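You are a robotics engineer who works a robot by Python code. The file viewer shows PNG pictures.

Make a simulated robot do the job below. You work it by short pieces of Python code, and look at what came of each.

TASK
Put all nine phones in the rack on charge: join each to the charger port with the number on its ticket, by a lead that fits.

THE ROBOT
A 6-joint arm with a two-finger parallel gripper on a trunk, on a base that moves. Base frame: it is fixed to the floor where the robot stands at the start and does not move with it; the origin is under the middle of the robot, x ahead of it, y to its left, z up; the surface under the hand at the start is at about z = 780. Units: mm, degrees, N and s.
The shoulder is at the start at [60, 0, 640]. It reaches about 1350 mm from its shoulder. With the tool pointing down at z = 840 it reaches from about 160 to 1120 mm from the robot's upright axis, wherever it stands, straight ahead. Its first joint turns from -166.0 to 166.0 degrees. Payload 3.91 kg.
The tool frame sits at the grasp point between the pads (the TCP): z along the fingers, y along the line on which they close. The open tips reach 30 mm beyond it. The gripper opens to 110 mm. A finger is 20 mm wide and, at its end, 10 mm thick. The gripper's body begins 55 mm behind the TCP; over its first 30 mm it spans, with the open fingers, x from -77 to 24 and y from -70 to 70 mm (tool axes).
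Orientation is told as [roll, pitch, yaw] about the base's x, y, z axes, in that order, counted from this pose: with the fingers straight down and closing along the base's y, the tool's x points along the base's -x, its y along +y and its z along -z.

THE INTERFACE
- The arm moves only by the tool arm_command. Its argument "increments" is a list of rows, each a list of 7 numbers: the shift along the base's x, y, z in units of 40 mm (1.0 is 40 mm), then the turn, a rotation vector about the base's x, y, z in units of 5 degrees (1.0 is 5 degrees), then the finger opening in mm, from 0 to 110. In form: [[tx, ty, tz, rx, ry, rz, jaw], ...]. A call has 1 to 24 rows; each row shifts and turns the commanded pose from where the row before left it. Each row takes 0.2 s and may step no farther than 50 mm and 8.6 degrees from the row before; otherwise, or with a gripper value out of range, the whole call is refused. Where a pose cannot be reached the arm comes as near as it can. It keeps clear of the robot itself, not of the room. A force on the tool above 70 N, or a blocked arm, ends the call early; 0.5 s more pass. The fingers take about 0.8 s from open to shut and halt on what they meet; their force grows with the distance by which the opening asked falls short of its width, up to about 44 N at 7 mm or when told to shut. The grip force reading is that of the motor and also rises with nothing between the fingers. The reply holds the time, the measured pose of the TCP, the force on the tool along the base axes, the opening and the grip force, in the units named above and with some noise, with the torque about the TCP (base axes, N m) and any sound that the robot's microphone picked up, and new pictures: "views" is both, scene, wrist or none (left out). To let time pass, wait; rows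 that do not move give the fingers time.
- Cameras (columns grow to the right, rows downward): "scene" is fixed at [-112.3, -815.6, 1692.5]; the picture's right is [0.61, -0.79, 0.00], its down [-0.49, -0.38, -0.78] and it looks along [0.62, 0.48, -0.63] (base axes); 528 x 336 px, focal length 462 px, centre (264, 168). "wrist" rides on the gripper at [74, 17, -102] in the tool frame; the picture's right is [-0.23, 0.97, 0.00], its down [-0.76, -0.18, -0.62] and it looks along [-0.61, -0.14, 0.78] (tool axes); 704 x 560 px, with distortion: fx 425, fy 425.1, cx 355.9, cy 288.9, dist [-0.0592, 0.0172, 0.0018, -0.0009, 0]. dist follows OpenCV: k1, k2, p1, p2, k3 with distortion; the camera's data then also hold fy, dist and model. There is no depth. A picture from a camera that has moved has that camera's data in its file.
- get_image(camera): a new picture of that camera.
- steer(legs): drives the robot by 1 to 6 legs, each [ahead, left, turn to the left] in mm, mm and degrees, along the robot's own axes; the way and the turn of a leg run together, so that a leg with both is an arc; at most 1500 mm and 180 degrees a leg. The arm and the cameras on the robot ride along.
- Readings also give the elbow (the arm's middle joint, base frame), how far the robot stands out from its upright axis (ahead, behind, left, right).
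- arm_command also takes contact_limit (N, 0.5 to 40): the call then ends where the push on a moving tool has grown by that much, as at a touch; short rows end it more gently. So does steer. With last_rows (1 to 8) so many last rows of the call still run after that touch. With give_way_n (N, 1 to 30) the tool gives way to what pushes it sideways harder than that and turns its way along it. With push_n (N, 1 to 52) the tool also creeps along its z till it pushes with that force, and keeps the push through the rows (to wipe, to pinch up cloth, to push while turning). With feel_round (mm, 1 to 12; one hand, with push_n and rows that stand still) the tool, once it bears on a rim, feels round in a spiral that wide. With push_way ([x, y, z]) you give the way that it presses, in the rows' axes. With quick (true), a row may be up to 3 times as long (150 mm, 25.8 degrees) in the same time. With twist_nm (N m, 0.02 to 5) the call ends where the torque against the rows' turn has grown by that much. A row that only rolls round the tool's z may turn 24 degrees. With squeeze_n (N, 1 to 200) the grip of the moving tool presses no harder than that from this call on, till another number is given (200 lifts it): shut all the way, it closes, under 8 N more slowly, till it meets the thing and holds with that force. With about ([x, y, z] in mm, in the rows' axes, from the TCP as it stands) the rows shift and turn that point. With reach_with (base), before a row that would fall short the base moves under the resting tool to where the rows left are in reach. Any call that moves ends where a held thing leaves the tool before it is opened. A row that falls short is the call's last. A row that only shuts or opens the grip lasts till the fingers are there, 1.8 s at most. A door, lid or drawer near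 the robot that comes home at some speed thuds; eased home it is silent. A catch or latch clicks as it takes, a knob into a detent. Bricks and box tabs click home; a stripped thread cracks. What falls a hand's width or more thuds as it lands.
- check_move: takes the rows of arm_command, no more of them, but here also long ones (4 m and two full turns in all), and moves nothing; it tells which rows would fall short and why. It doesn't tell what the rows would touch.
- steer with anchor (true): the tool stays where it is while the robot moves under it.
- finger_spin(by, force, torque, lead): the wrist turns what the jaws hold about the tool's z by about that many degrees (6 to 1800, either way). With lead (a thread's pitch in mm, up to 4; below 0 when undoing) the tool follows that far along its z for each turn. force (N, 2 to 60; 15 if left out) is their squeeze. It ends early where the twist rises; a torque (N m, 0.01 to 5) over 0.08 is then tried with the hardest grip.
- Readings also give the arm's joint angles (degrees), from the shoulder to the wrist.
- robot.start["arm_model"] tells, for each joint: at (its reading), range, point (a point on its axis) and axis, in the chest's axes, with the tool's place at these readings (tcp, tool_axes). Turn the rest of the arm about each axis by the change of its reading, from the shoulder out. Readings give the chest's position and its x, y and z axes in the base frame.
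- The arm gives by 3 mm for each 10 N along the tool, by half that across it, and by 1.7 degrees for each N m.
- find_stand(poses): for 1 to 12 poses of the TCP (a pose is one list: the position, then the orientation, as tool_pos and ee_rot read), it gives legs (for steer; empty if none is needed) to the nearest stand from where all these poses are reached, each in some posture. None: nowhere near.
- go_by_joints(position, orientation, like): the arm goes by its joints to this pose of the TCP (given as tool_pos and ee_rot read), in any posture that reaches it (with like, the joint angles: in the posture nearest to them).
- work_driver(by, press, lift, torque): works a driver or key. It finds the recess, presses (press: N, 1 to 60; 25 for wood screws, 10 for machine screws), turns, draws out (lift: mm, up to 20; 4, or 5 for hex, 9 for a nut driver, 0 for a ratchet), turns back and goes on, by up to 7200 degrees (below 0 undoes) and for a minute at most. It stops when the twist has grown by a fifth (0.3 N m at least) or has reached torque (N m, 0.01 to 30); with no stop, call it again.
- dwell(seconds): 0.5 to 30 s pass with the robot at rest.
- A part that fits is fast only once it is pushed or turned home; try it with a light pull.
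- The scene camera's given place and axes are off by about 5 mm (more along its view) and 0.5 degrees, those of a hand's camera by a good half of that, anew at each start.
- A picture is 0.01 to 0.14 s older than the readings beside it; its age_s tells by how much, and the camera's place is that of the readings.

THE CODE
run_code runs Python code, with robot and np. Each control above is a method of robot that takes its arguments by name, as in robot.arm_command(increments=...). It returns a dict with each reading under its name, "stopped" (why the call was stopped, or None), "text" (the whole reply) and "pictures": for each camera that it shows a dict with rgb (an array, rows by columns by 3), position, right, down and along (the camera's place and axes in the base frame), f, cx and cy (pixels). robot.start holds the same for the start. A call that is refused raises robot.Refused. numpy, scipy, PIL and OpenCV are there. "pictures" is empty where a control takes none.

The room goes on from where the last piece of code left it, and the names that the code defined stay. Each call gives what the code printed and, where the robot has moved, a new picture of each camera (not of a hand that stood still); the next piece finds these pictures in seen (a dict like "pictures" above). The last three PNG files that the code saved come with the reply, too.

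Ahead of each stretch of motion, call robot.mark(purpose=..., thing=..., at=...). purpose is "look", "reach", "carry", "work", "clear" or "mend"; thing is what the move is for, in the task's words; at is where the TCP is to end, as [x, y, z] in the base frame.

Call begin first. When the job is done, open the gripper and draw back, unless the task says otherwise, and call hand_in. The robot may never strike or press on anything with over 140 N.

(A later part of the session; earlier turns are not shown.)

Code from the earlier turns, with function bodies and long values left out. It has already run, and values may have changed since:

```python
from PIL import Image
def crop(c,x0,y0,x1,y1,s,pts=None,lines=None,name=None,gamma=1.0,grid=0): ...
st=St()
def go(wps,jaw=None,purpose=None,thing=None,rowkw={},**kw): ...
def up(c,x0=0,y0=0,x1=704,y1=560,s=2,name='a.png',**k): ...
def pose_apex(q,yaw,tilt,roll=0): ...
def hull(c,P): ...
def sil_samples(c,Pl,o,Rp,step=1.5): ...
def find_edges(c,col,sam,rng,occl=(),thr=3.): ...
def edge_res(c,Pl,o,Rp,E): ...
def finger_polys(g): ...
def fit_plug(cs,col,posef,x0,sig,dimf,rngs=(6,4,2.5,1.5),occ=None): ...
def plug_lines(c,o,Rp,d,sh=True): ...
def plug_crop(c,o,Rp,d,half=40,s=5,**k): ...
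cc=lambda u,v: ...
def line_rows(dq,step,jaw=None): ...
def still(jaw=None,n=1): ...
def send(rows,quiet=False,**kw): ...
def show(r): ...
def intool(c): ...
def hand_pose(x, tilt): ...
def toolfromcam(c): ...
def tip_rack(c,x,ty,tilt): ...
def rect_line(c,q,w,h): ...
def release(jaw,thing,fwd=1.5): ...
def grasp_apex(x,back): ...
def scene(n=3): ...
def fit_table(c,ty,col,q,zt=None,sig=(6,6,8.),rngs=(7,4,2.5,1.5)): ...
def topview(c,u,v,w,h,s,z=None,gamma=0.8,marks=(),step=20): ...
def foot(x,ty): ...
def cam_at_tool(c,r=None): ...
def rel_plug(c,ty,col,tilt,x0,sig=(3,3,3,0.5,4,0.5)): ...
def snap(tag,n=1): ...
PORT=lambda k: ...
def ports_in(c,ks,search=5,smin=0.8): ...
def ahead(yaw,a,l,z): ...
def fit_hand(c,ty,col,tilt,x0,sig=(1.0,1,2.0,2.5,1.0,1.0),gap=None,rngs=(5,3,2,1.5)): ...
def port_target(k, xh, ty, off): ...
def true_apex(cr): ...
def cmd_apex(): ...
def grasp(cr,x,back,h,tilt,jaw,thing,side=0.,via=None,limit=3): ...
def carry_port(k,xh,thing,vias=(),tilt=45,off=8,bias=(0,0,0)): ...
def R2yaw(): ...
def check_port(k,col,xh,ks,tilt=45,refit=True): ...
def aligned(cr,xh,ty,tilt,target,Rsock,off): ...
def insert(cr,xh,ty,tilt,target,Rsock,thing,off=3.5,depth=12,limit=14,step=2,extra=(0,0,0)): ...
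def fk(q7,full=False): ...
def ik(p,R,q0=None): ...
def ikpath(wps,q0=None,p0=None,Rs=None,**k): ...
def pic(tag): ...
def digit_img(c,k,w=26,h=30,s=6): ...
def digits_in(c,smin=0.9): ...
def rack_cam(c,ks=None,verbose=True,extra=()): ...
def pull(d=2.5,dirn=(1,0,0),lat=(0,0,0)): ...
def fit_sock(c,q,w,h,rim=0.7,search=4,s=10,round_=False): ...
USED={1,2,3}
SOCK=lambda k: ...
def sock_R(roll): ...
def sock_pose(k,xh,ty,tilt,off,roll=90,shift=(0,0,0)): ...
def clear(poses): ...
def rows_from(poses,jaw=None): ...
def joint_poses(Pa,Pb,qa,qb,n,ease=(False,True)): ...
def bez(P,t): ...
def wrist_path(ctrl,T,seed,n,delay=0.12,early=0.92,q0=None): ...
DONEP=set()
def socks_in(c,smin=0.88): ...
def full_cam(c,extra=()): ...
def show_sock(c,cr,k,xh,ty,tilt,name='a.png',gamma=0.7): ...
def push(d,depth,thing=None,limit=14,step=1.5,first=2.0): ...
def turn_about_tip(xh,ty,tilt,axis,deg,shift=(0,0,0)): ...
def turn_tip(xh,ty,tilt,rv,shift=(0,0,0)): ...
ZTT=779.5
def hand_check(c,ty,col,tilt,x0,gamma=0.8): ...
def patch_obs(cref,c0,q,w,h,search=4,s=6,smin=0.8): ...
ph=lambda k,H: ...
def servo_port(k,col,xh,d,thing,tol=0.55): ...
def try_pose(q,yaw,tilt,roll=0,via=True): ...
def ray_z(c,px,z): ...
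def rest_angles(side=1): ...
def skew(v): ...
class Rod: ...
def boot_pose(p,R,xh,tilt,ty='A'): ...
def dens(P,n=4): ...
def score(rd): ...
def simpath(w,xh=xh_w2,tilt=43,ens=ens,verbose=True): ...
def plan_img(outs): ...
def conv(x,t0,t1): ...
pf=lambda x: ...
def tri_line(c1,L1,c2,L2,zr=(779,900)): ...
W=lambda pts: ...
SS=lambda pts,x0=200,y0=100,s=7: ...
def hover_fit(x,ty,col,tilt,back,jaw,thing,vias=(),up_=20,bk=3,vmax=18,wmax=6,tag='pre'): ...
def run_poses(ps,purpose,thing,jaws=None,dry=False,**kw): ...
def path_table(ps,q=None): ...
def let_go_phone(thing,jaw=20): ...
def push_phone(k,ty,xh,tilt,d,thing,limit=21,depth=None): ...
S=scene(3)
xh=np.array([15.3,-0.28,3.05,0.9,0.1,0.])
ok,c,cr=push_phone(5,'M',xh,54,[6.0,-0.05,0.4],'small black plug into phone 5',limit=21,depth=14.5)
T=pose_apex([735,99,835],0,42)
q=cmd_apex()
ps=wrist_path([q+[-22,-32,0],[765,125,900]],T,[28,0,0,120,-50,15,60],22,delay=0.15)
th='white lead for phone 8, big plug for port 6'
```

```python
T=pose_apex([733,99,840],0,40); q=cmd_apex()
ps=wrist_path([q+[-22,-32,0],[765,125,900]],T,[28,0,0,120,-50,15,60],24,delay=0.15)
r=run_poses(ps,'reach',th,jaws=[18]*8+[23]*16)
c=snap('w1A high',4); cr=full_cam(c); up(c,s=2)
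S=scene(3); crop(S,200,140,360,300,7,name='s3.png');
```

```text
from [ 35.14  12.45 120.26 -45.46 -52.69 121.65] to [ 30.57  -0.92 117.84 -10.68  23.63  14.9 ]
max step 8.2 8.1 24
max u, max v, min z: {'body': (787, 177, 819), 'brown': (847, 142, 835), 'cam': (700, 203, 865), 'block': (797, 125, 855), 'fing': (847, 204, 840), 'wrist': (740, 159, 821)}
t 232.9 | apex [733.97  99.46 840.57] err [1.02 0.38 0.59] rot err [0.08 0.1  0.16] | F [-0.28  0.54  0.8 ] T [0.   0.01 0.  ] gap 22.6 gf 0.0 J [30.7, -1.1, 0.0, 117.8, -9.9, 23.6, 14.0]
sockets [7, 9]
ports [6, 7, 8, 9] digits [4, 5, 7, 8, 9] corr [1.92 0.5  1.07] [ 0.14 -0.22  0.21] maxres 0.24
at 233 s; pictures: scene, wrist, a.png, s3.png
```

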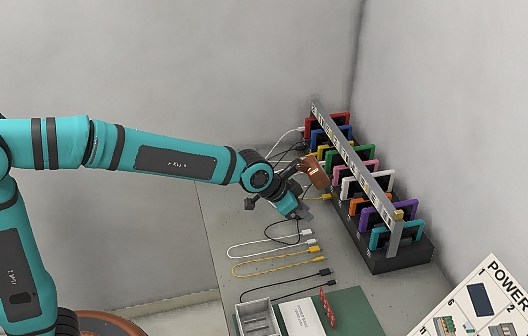

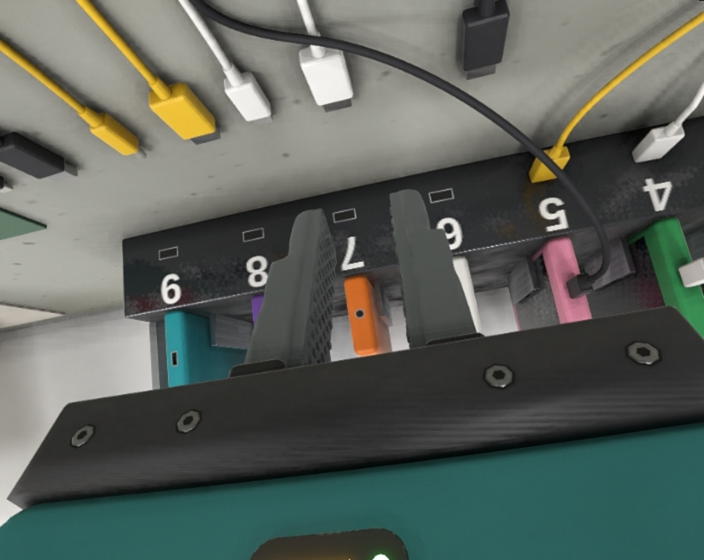

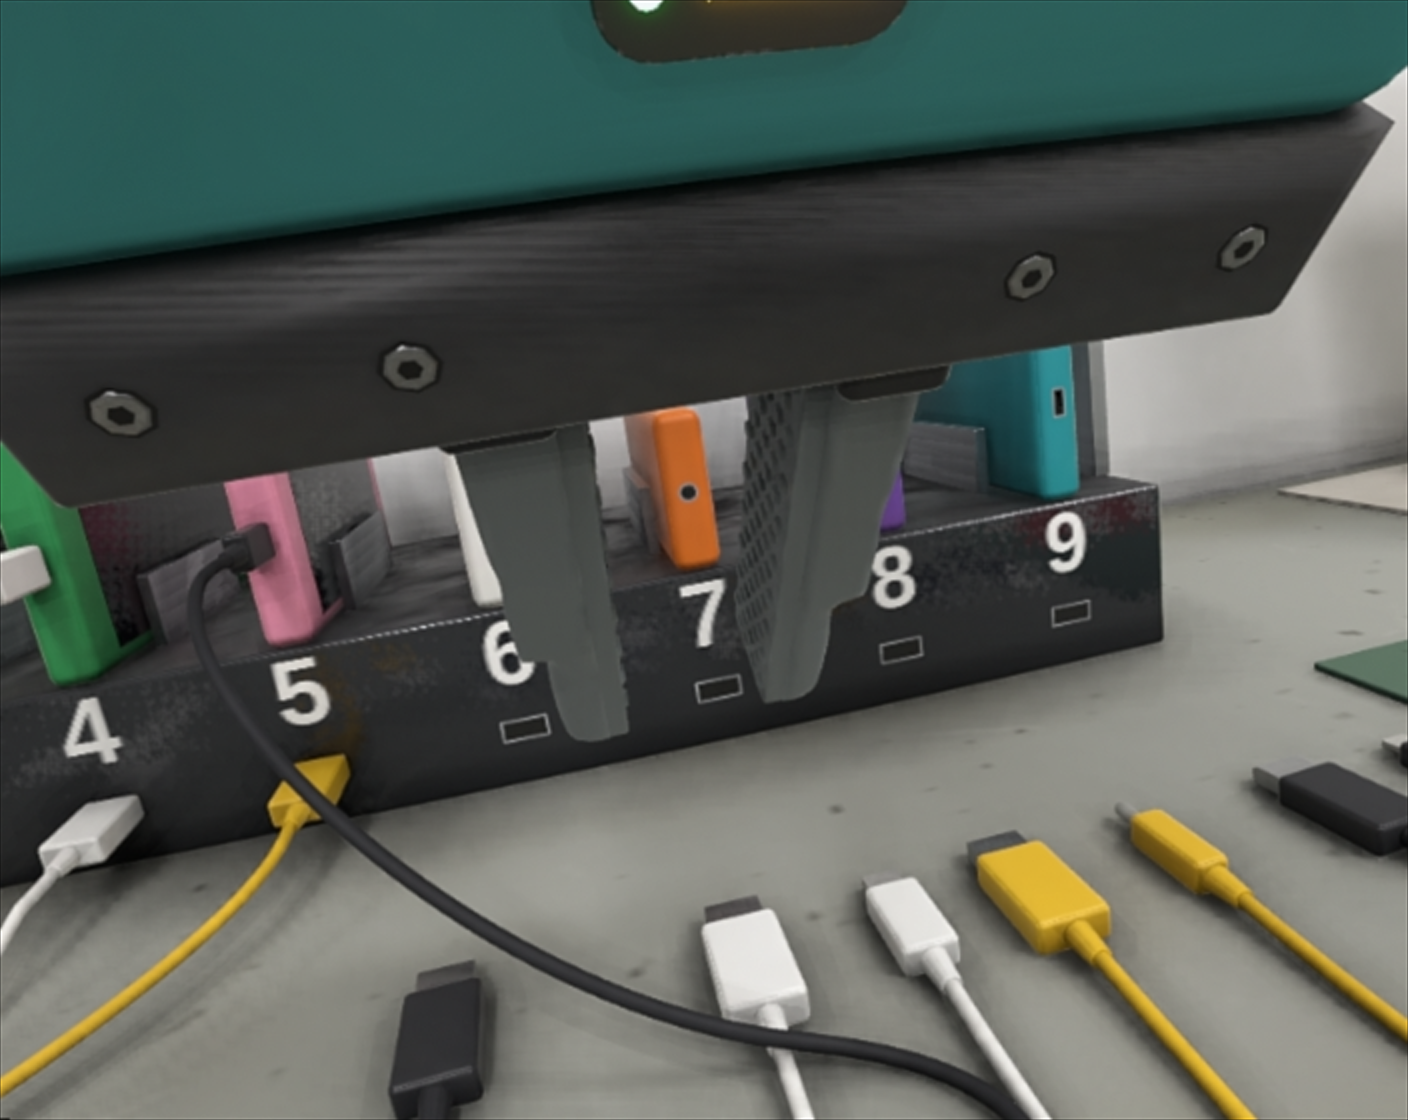

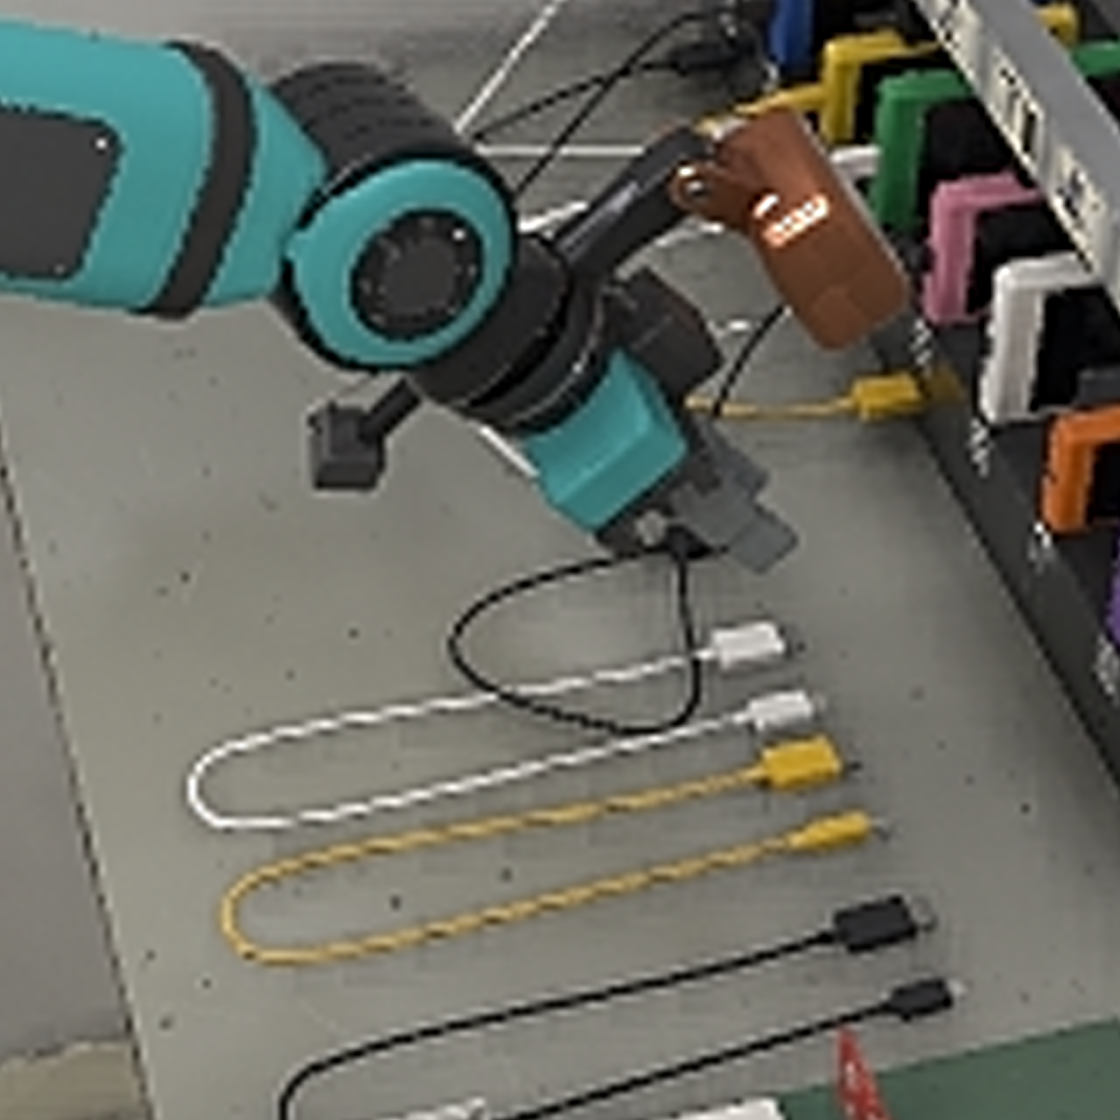

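```python
x,e,L=fit_table(cr,'A','w',[756,96.5,0],zt=ZTT); print(x,e)
xk,e,L=fit_table(cr,'A','k',[756,157,-5],zt=ZTT); print(xk,e)
k1leg=tri_line(cr,W([(200,620),(250,730),(330,820),(450,905),(560,965),(680,1015),(780,1040),(900,1062),(1000,1110)]),S,SS([(830,270),(782,312),(745,355),(720,410),(695,480),(682,550),(688,620),(697,680),(690,712),(660,730),(620,727),(560,715)],200,140),zr=(779,875)); print(k1leg)
Image.fromarray(topview(cr,760,110,220,170,5,marks=[foot(x,'A'),foot(xk,'A'),k1leg[:,:2]])).save('tv.png')
```

```text
[757.16  96.3    0.18] (0.28, 97)
[757.15 157.86   2.13] (0.17, 84)
[[794.76 199.52 862.5    0.11]
 [766.15 183.58 845.     0.14]
 [751.59 168.27 830.     0.16]
 [735.84 147.26 817.5    0.11]
 [727.12 130.28 807.5    0.22]
 [723.21 112.35 795.5    0.2 ]
 [720.4   96.64 788.     0.12]
 [715.31  77.75 782.     0.11]
 [702.    66.77 781.5    0.13]]
at 233 s; pictures: tv.png
```

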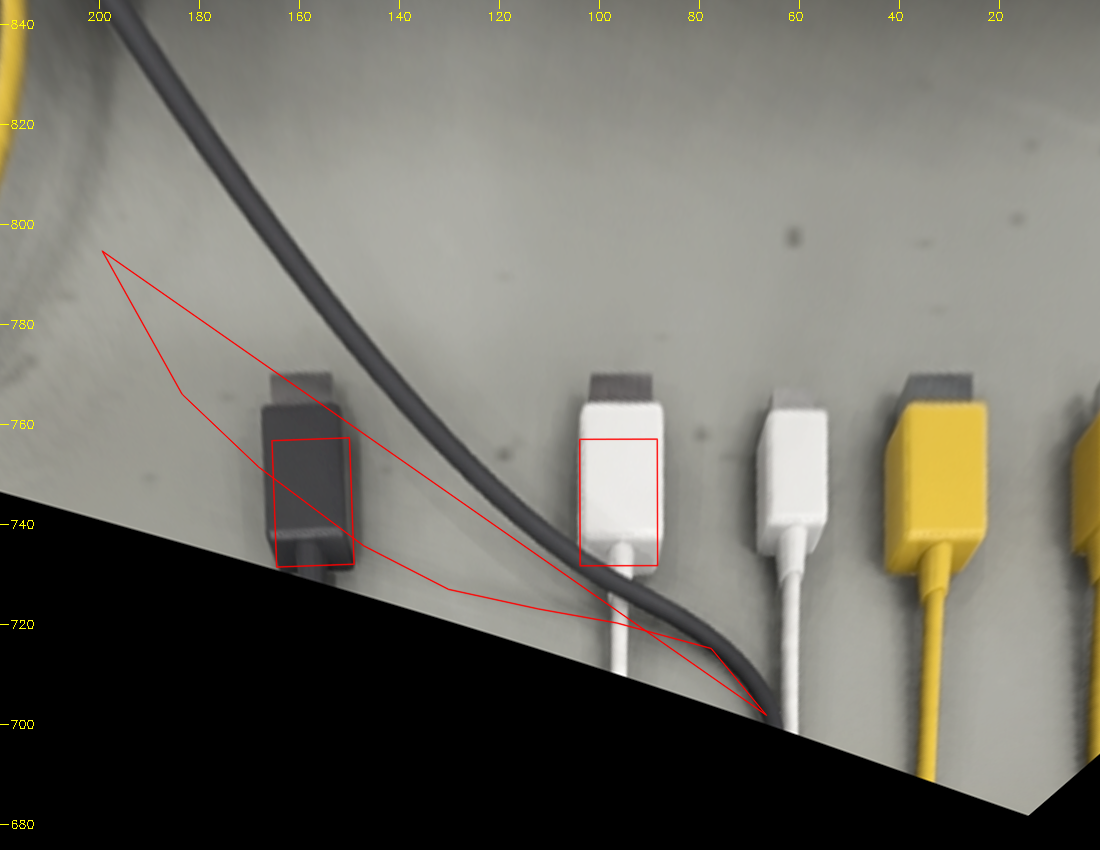

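```python
x_w1=x.copy()
c,cr,x=hover_fit(x_w1,'A','w',45,18.5,23,th,up_=14,bk=-2,vmax=14,wmax=3)
x=(x+x_w1)/2 if np.abs(x-x_w1).max()<2.5 else x_w1
r=grasp(cr,x,18.5,1.8,45,23,th)
c=snap('w1A low',3); cr=full_cam(c); a=true_apex(cr); print('apex',a,'want',grasp_apex(x,18.5))
if not r['stopped'] and np.linalg.norm((a-grasp_apex(x,18.5))[:2])<2.2 and a[2]<ZTT+3.3:
    r=send(still(0,2)); c=snap('w1A grip',4); xh=hand_check(c,'A','w',45,[x[0]-a[0],0,ZTT+3.8-a[2],0,0,0])
```

```text
max step 14.1 1.5 5
max u, max v, min z: {'body': (705, 151, 845), 'brown': (779, 135, 912), 'cam': (611, 131, 820), 'block': (719, 115, 883), 'fing': (755, 119, 795), 'wrist': (669, 149, 886)}
t 234.5 | apex [741.98  97.33 793.99] err [ 1.38  1.07 -0.98] rot err [ 0.07  0.1  -0.11] | F [ 0.56 -0.58  0.2 ] T [-0.02 -0.03  0.  ] gap 22.6 gf 0.0 J [30.8, 0.7, 0.0, 122.6, -20.3, 12.6, 24.4]
sockets []
ports [7, 9] digits [4, 7, 9] corr [0.96 0.52 1.01] [ 0.11 -0.13  0.2 ] maxres 0.15
plug [756.55  96.64   0.6 ] (0.27, 84) apex [743.    97.97 795.04] cmd [740.66  96.25 795.  ]
t 236.2 | apex [736.29  95.89 782.09] err [0.34 1.31 0.85] rot err [ 0.07  0.1  -0.32] | F [-0.52  0.36  0.4 ] T [ 0.01 -0.02  0.  ] gap 22.6 gf 0.0 J [31.0, 0.9, 0.0, 124.0, -22.3, 11.1, 26.3]
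sockets []
ports [6, 7, 9] digits [7, 9] corr [ 2.29 -0.4  -0.09] [ 0.1  -0.01  0.1 ] maxres 0.29
apex [738.59  95.57 782.01] want [738.35  96.35 779.6 ]
t 236.9 | apex [736.34  96.1  781.87] err [0.43 1.51 0.65] rot err [ 0.07  0.2  -0.32] | F [ 0.08  0.06 -0.9 ] T [ 0.02 -0.05  0.  ] gap 14.5 gf 43.3 J [31.0, 0.9, 0.0, 123.9, -22.2, 11.2, 26.2]
    mean force: [0.03, -0.15, -0.17]
hand [18.25 -0.17  2.37  0.48 -0.47  0.05] (0.14, 31)
at 237 s; pictures: scene, wrist, a.png
```

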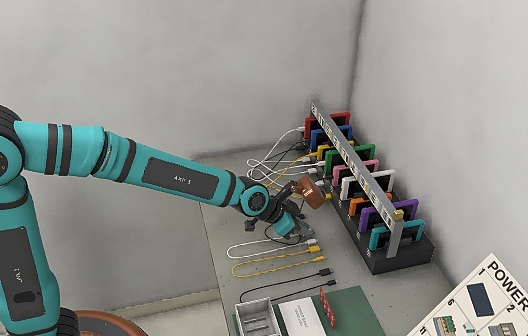

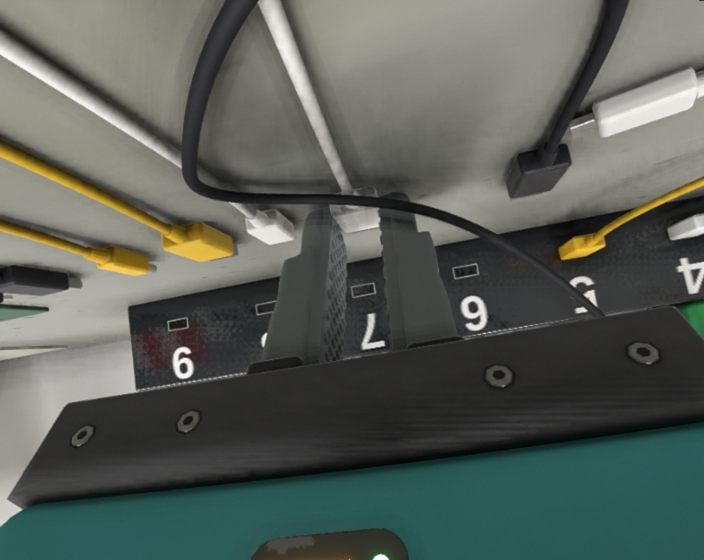

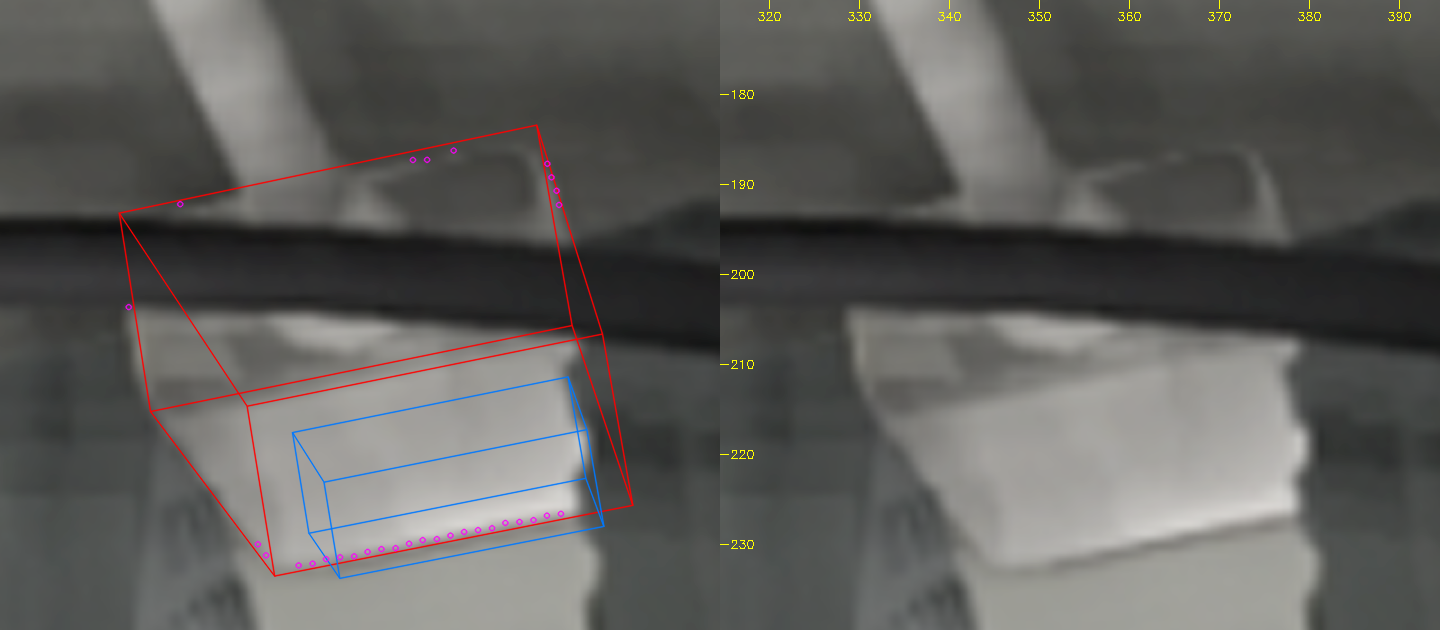

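```python
r=carry_port(6,xh,th,vias=[pose_apex([775,112,800],0,45)],bias=(0,-1,0))
c,cr,xh,d=check_port(6,'w',xh,None)
S=scene(3); crop(S,200,140,360,300,7,name='s3.png');
```

```text
t 239.2 | apex [821.71 139.58 794.92] err [ 1.66 -0.6  -1.02] rot err [-0.   0.  -0.1] | F [-0.54 -0.28 -0.8 ] T [-0.    0.04  0.02] gap 14.5 gf 44.0 J [27.5, 8.2, 0.0, 113.5, -28.4, 15.3, 34.7]
ports [] digits [5, 7, 8] corr [0.71 2.12 1.24] [-0.01 -0.04  0.12] maxres 0.05
hand [18.25 -0.28  2.59  0.74 -0.71  0.51] (0.18, 29)
to go [ 5.61 -0.01 -0.59]
at 239 s; pictures: scene, wrist, a.png, s3.png
```

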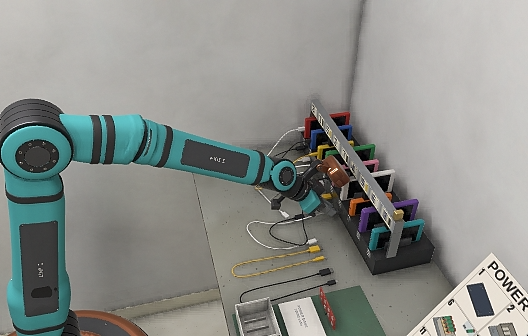

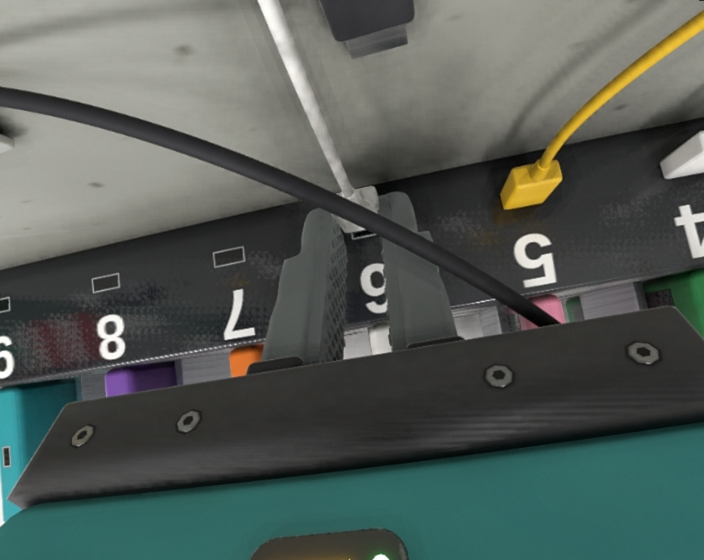

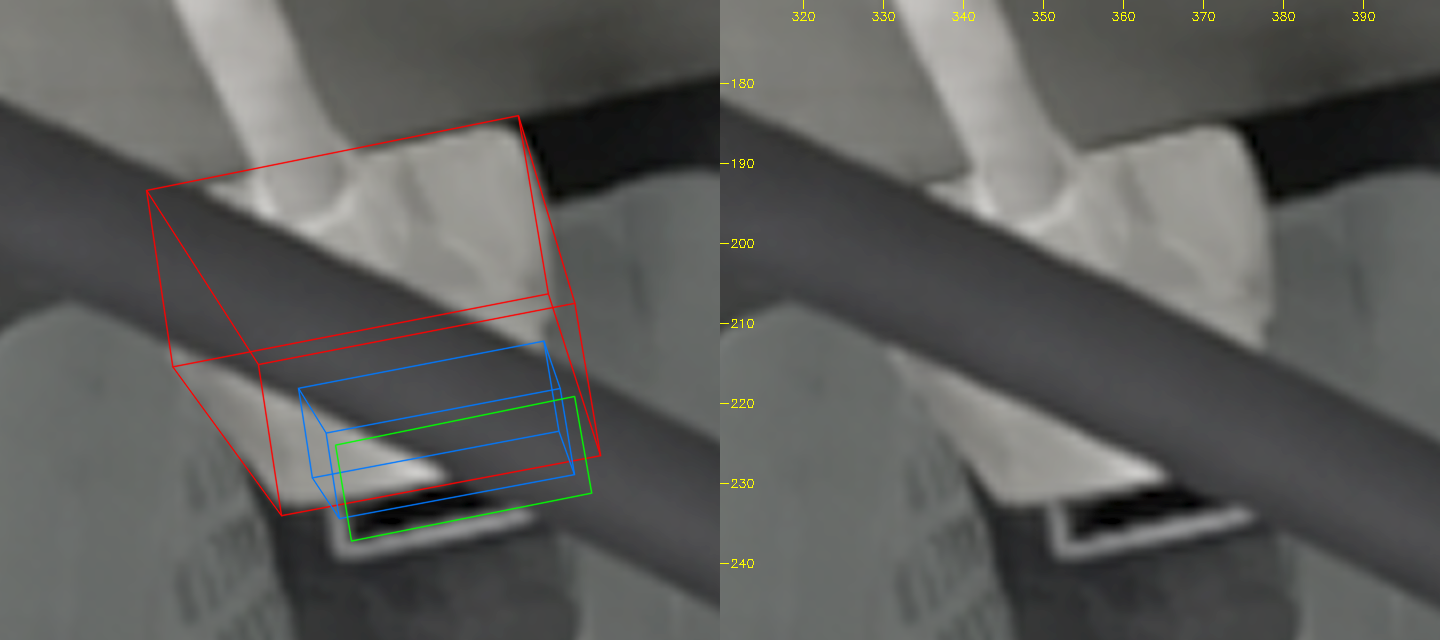

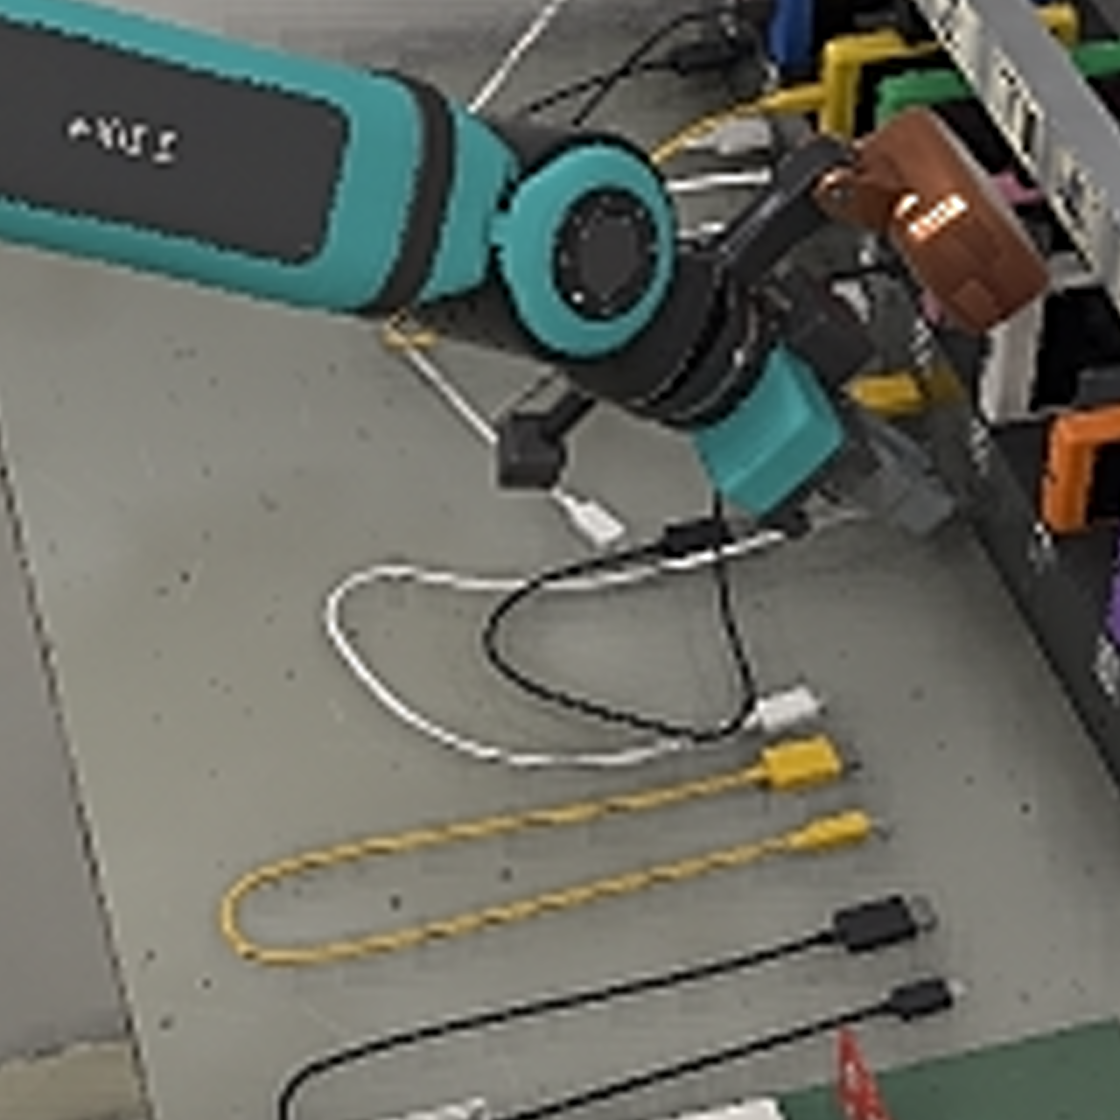

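```python
def push_port(k,xh,d,thing,limit=20):
    ok=push(np.array(d,float),15.5,thing,limit=limit,step=2,first=min(2.2,d[0]-1.5))
    c=snap('port %d push'%k,3); cr=rack_cam(c); print('snap' if ok else 'NO SNAP','to go',PORT(k)-tip_rack(cr,xh,'A',45)[0])
    if ok:
        robot.mark(purpose='work',thing='light pull on the plug in port %d'%k,at=[float(a) for a in st.p]); print('held',pull(2.8))
    return ok,c,cr
ok,c,cr=push_port(6,xh,[5.6,-0.1,-0.45],'big white plug into port 6')
```

```text
t 242.4 | apex [834.58 140.44 795.79] err [0.   0.48 0.43] rot err [-0.07  0.5  -0.17] | F [-1.16 -0.63  1.5 ] T [-0.04  0.05 -0.02] gap 14.5 gf 44.0 J [27.7, 9.4, 0.0, 111.8, -25.5, 16.1, 31.7]
    heard: snap | stopped in row 12: the force on the tool changed by as much as was asked; the commanded pose now lies on the row's line, as far along as the tool got
moved [12.87  0.86  0.88]
ports [8] digits [5, 7, 8] corr [0.22 1.31 0.68] [ 0.18 -0.11  0.19] maxres 0.37
snap to go [-6.81 -0.17 -0.71]
t 243.0 | apex [834.51 140.4  795.57] err [ 2.58  0.25 -0.04] rot err [-0.14  0.2  -0.04] | F [2.28 0.47 0.2 ] T [ 0.04 -0.06  0.04] gap 14.5 gf 44.1 J [27.7, 9.2, 0.0, 112.1, -26.8, 15.5, 32.8]
    mean force: [2.11, -0.82, -0.22]
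pull moved [-0.07 -0.05 -0.23]
held True
at 243 s; pictures: scene, wrist
```

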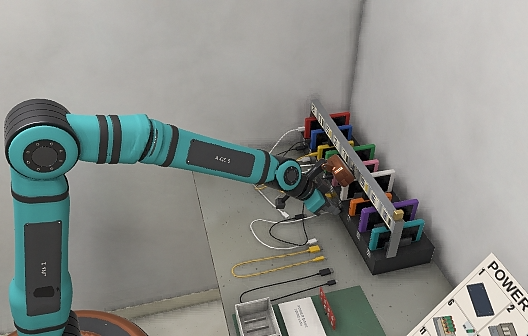

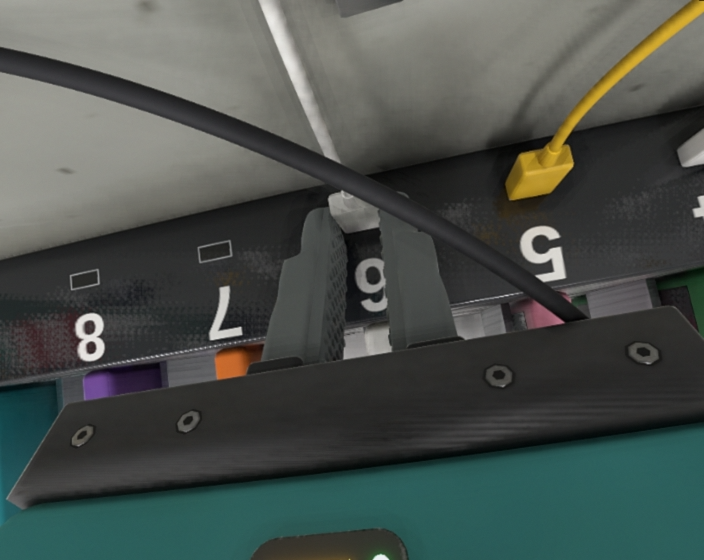

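```python
USED.add(6)
release(22,'big white plug in port 6',fwd=2)
q=cmd_apex(); th='black lead from phone 5, big plug for port 7'
c,cr,x=hover_fit(xk,'A','k',45,18.5,22,th,vias=[pose_apex(q+[-10,0,13],0,45),pose_apex([790,153,811],1,45)],up_=25,bk=-8,vmax=16,wmax=3)
Image.fromarray(topview(cr,760,150,160,130,7,marks=[foot(x,'A')])).save('tv.png')
S=scene(3); crop(S,200,140,360,300,7,name='s3.png');
```

```text
max step 15.3 0.4 8
max u, max v, min z: {'body': (795, 208, 850), 'brown': (865, 195, 917), 'cam': (701, 184, 825), 'block': (808, 173, 888), 'fing': (845, 178, 800), 'wrist': (754, 203, 891)}
t 246.0 | apex [747.77 157.7  806.59] err [1.16 0.34 0.62] rot err [-0.15  0.09 -0.17] | F [-0.02 -0.14 -0.8 ] T [ 0.03 -0.04 -0.03] gap 21.6 gf 0.0 J [25.1, 1.5, 0.0, 120.4, -28.3, 15.3, 34.6]
sockets []
ports [7, 8, 9] digits [3, 4, 6, 7, 8, 9] corr [ 0.27  1.13 -0.09] [ 0.14 -0.04  0.23] maxres 0.18
plug [757.6  157.81   1.52] (0.4, 81) apex [748.06 158.95 806.52] cmd [746.66 157.47 806.  ]
at 246 s; pictures: scene, wrist, a.png, tv.png, s3.png
```

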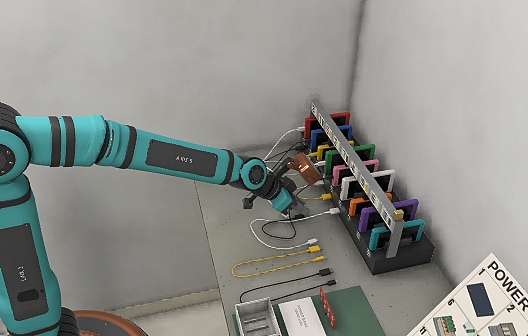

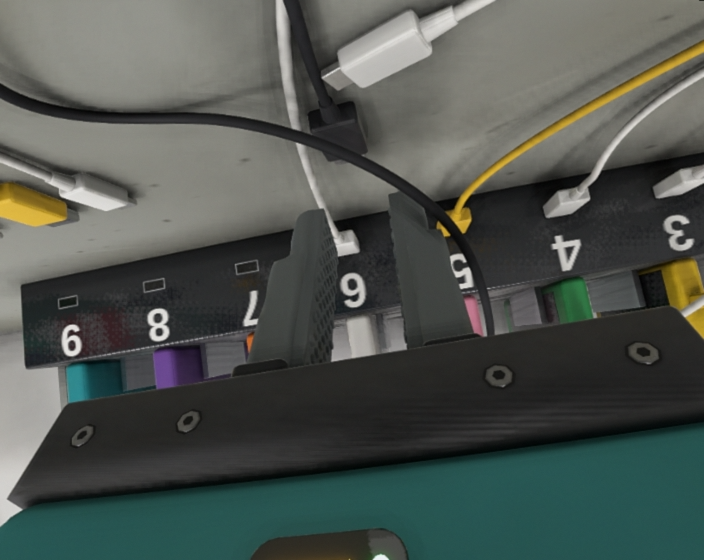

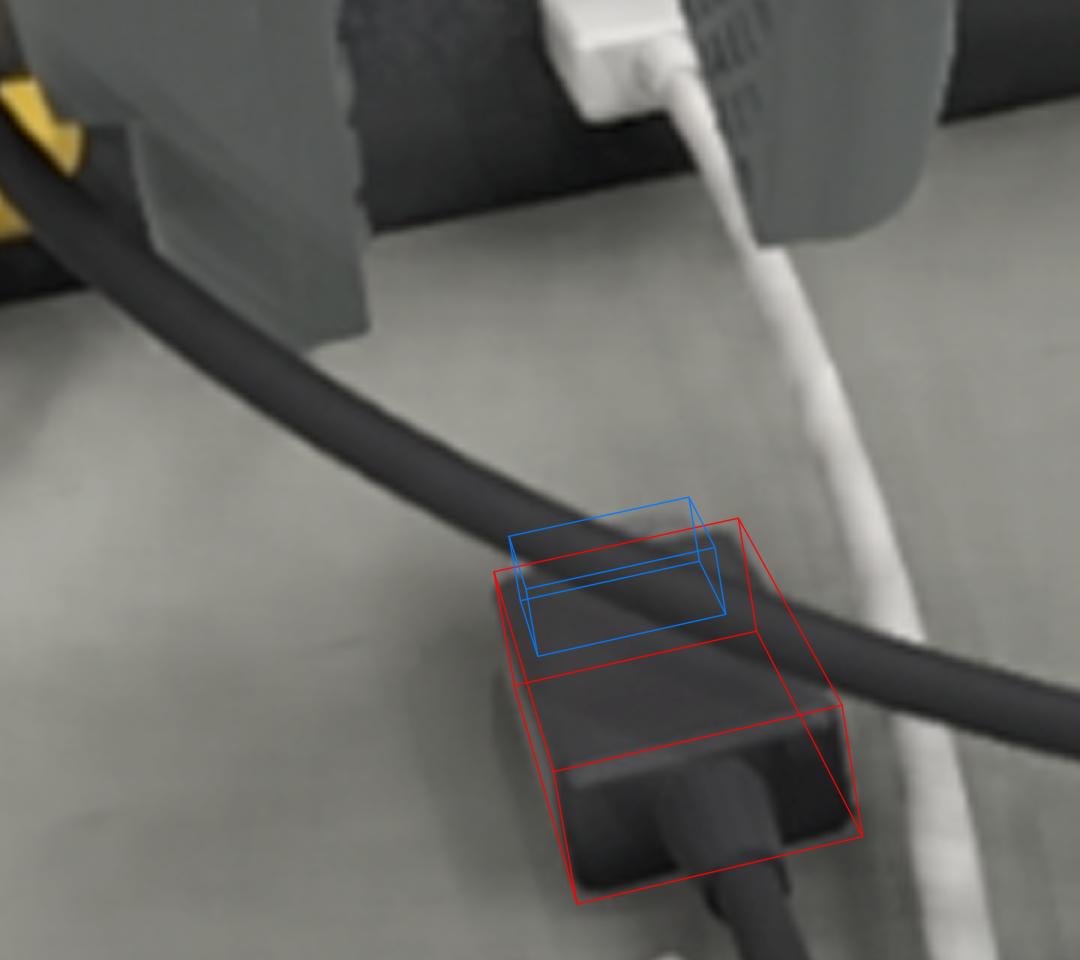

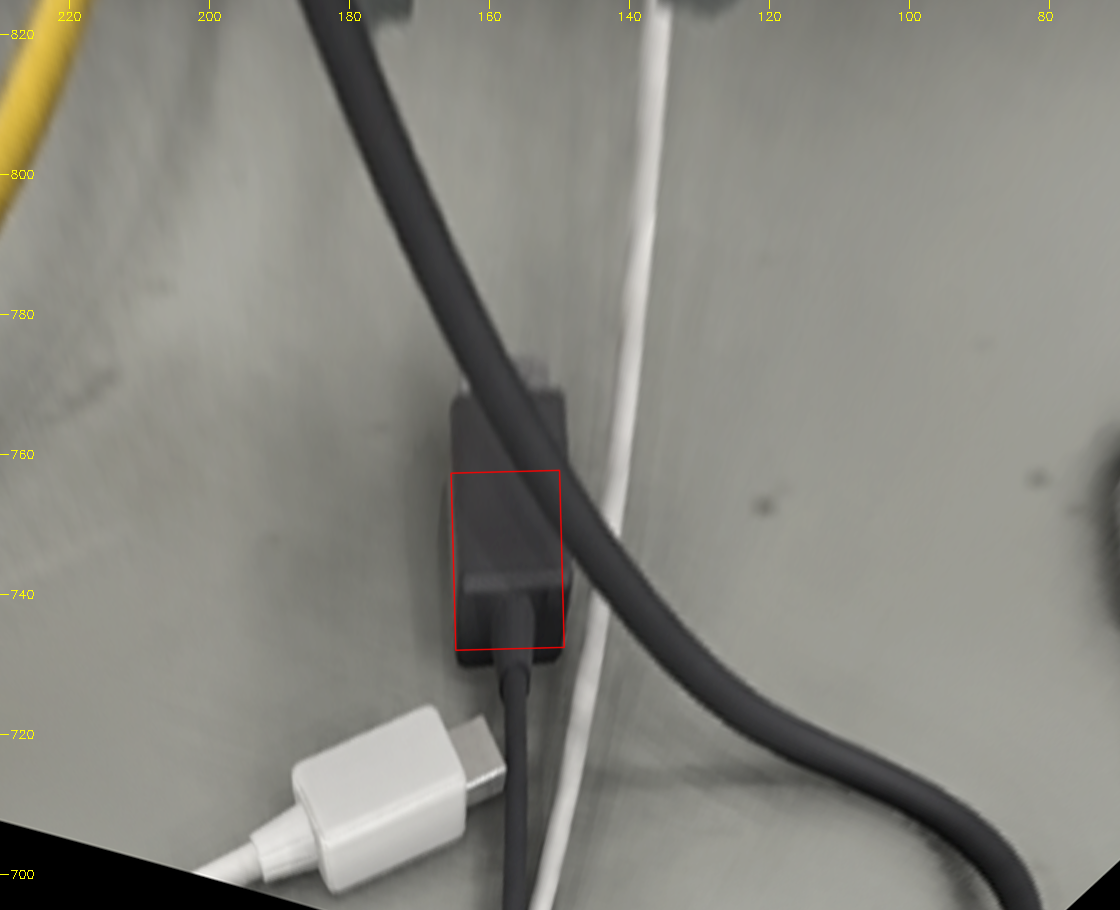

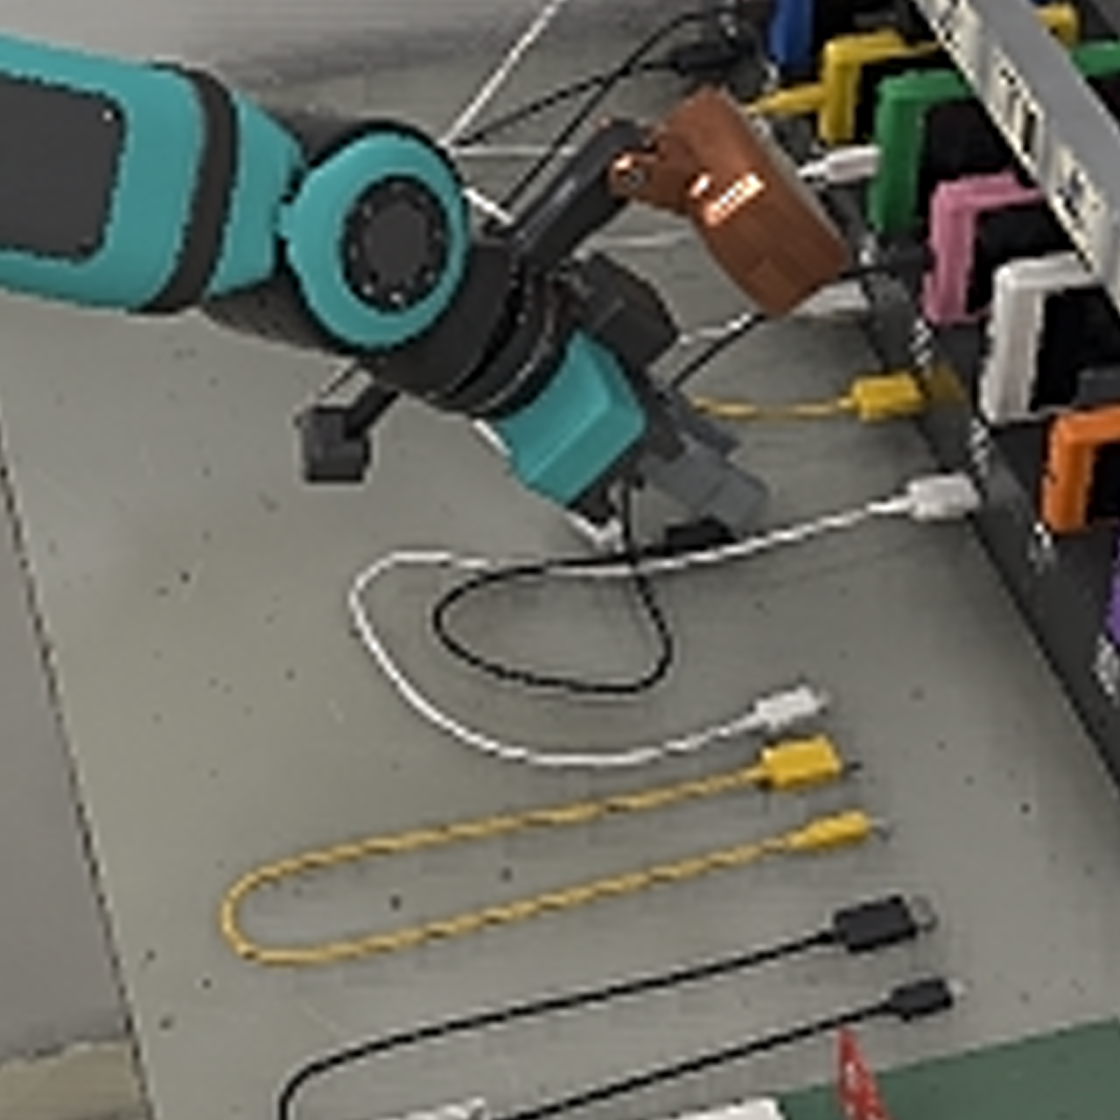

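```python
x=np.array([757.3,157.85,1.8])
g=grasp_apex(x,18.5)+ahead(x[2],0,1.1,0); off=cmd_apex()-true_apex(cr)
g1=g.copy(); g1[2]=ZTT+11.5
r=go([pose_apex(g1+off+[1,0,0],x[2],45)],jaw=21.5,purpose='reach',thing=th,rowkw=dict(vmax=5,wmax=2),contact_limit=3)
c=snap('k1A mid',4); cr=full_cam(c); a=true_apex(cr)
x2,e,L=fit_table(cr,'A','k',x,zt=ZTT,rngs=(3,2,1.5)); print(x2,e,'apex',a,'want',g)
up(c,290,130,420,250,8,lines=L,gamma=0.7)
```

```text
t 247.5 | apex [739.11 158.03 790.89] err [0.79 1.18 0.43] rot err [-0.22  0.09  0.29] | F [-0.19  1.24  0.1 ] T [-0.01  0.01 -0.04] gap 21.6 gf 0.0 J [24.9, 1.5, 0.0, 122.2, -32.3, 13.8, 38.7]
sockets []
ports [7, 8, 9] digits [3, 4, 6, 8, 9] corr [1.15 0.48 0.28] [ 0.18 -0.08  0.14] maxres 0.26
[757.32 158.17   2.49] (0.28, 73) apex [740.3  158.63 791.19] want [738.77 158.37 779.6 ]
at 247 s; pictures: scene, wrist, a.png
```

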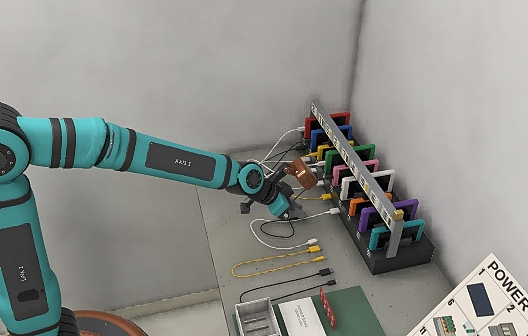

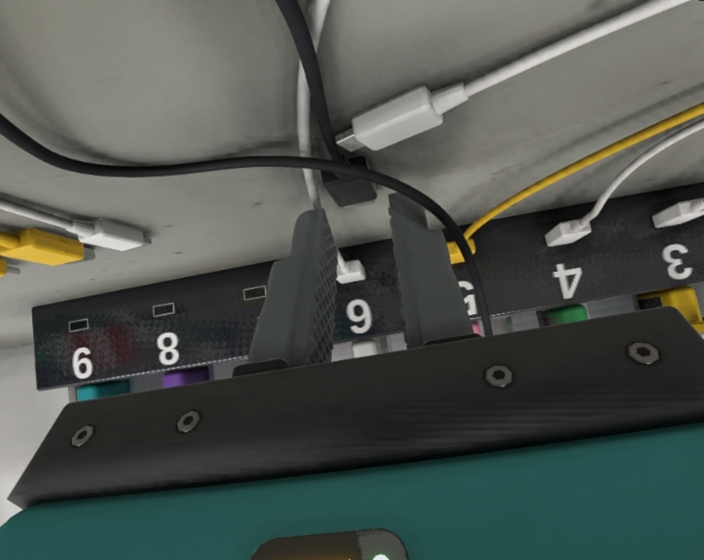

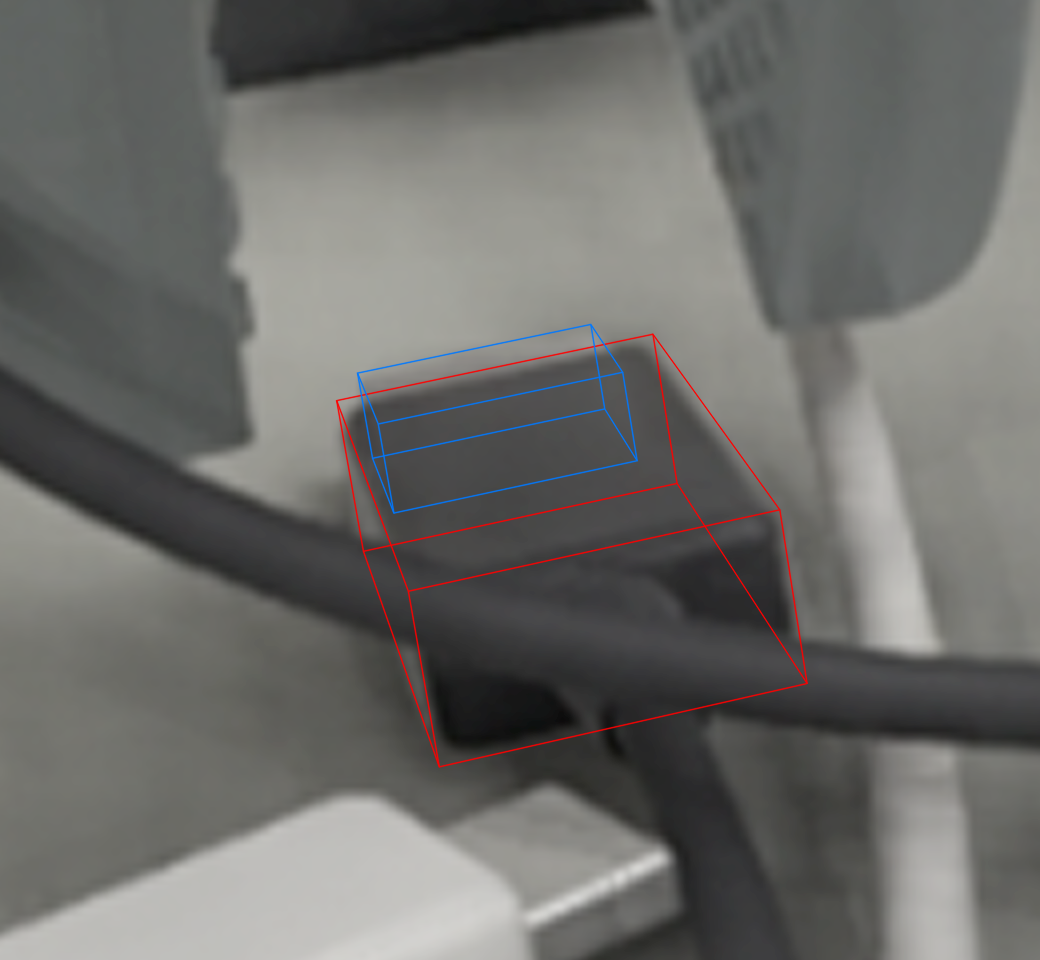

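```python
r=send(line_rows([-1.2,0,ZTT+3.4-a[2]],2.5),contact_limit=3)
c=snap('k1A low',4); cr=full_cam(c); a=true_apex(cr)
x2,e,L=fit_table(cr,'A','k',x,zt=ZTT,rngs=(3,2,1.5)); print(x2,e,'apex',a,'want',g)
up(c,290,140,420,260,8,lines=L,gamma=0.6)
```

```text
t 248.6 | apex [739.09 158.39 781.89] err [ 1.97  1.54 -0.28] rot err [-0.22  0.09  0.29] | F [-1.06  0.07  3.  ] T [ 0.01  0.05 -0.01] gap 21.6 gf 0.1 J [24.9, 1.8, 0.0, 122.8, -34.5, 13.0, 41.0]
sockets []
ports [8, 9] digits [3, 4, 6, 8, 9] corr [0.11 0.38 1.2 ] [ 0.18 -0.2   0.13] maxres 0.24
[757.01 158.15   2.08] (0.27, 58) apex [739.3  158.9  783.15] want [738.77 158.37 779.6 ]
at 249 s; pictures: scene, wrist, a.png
```

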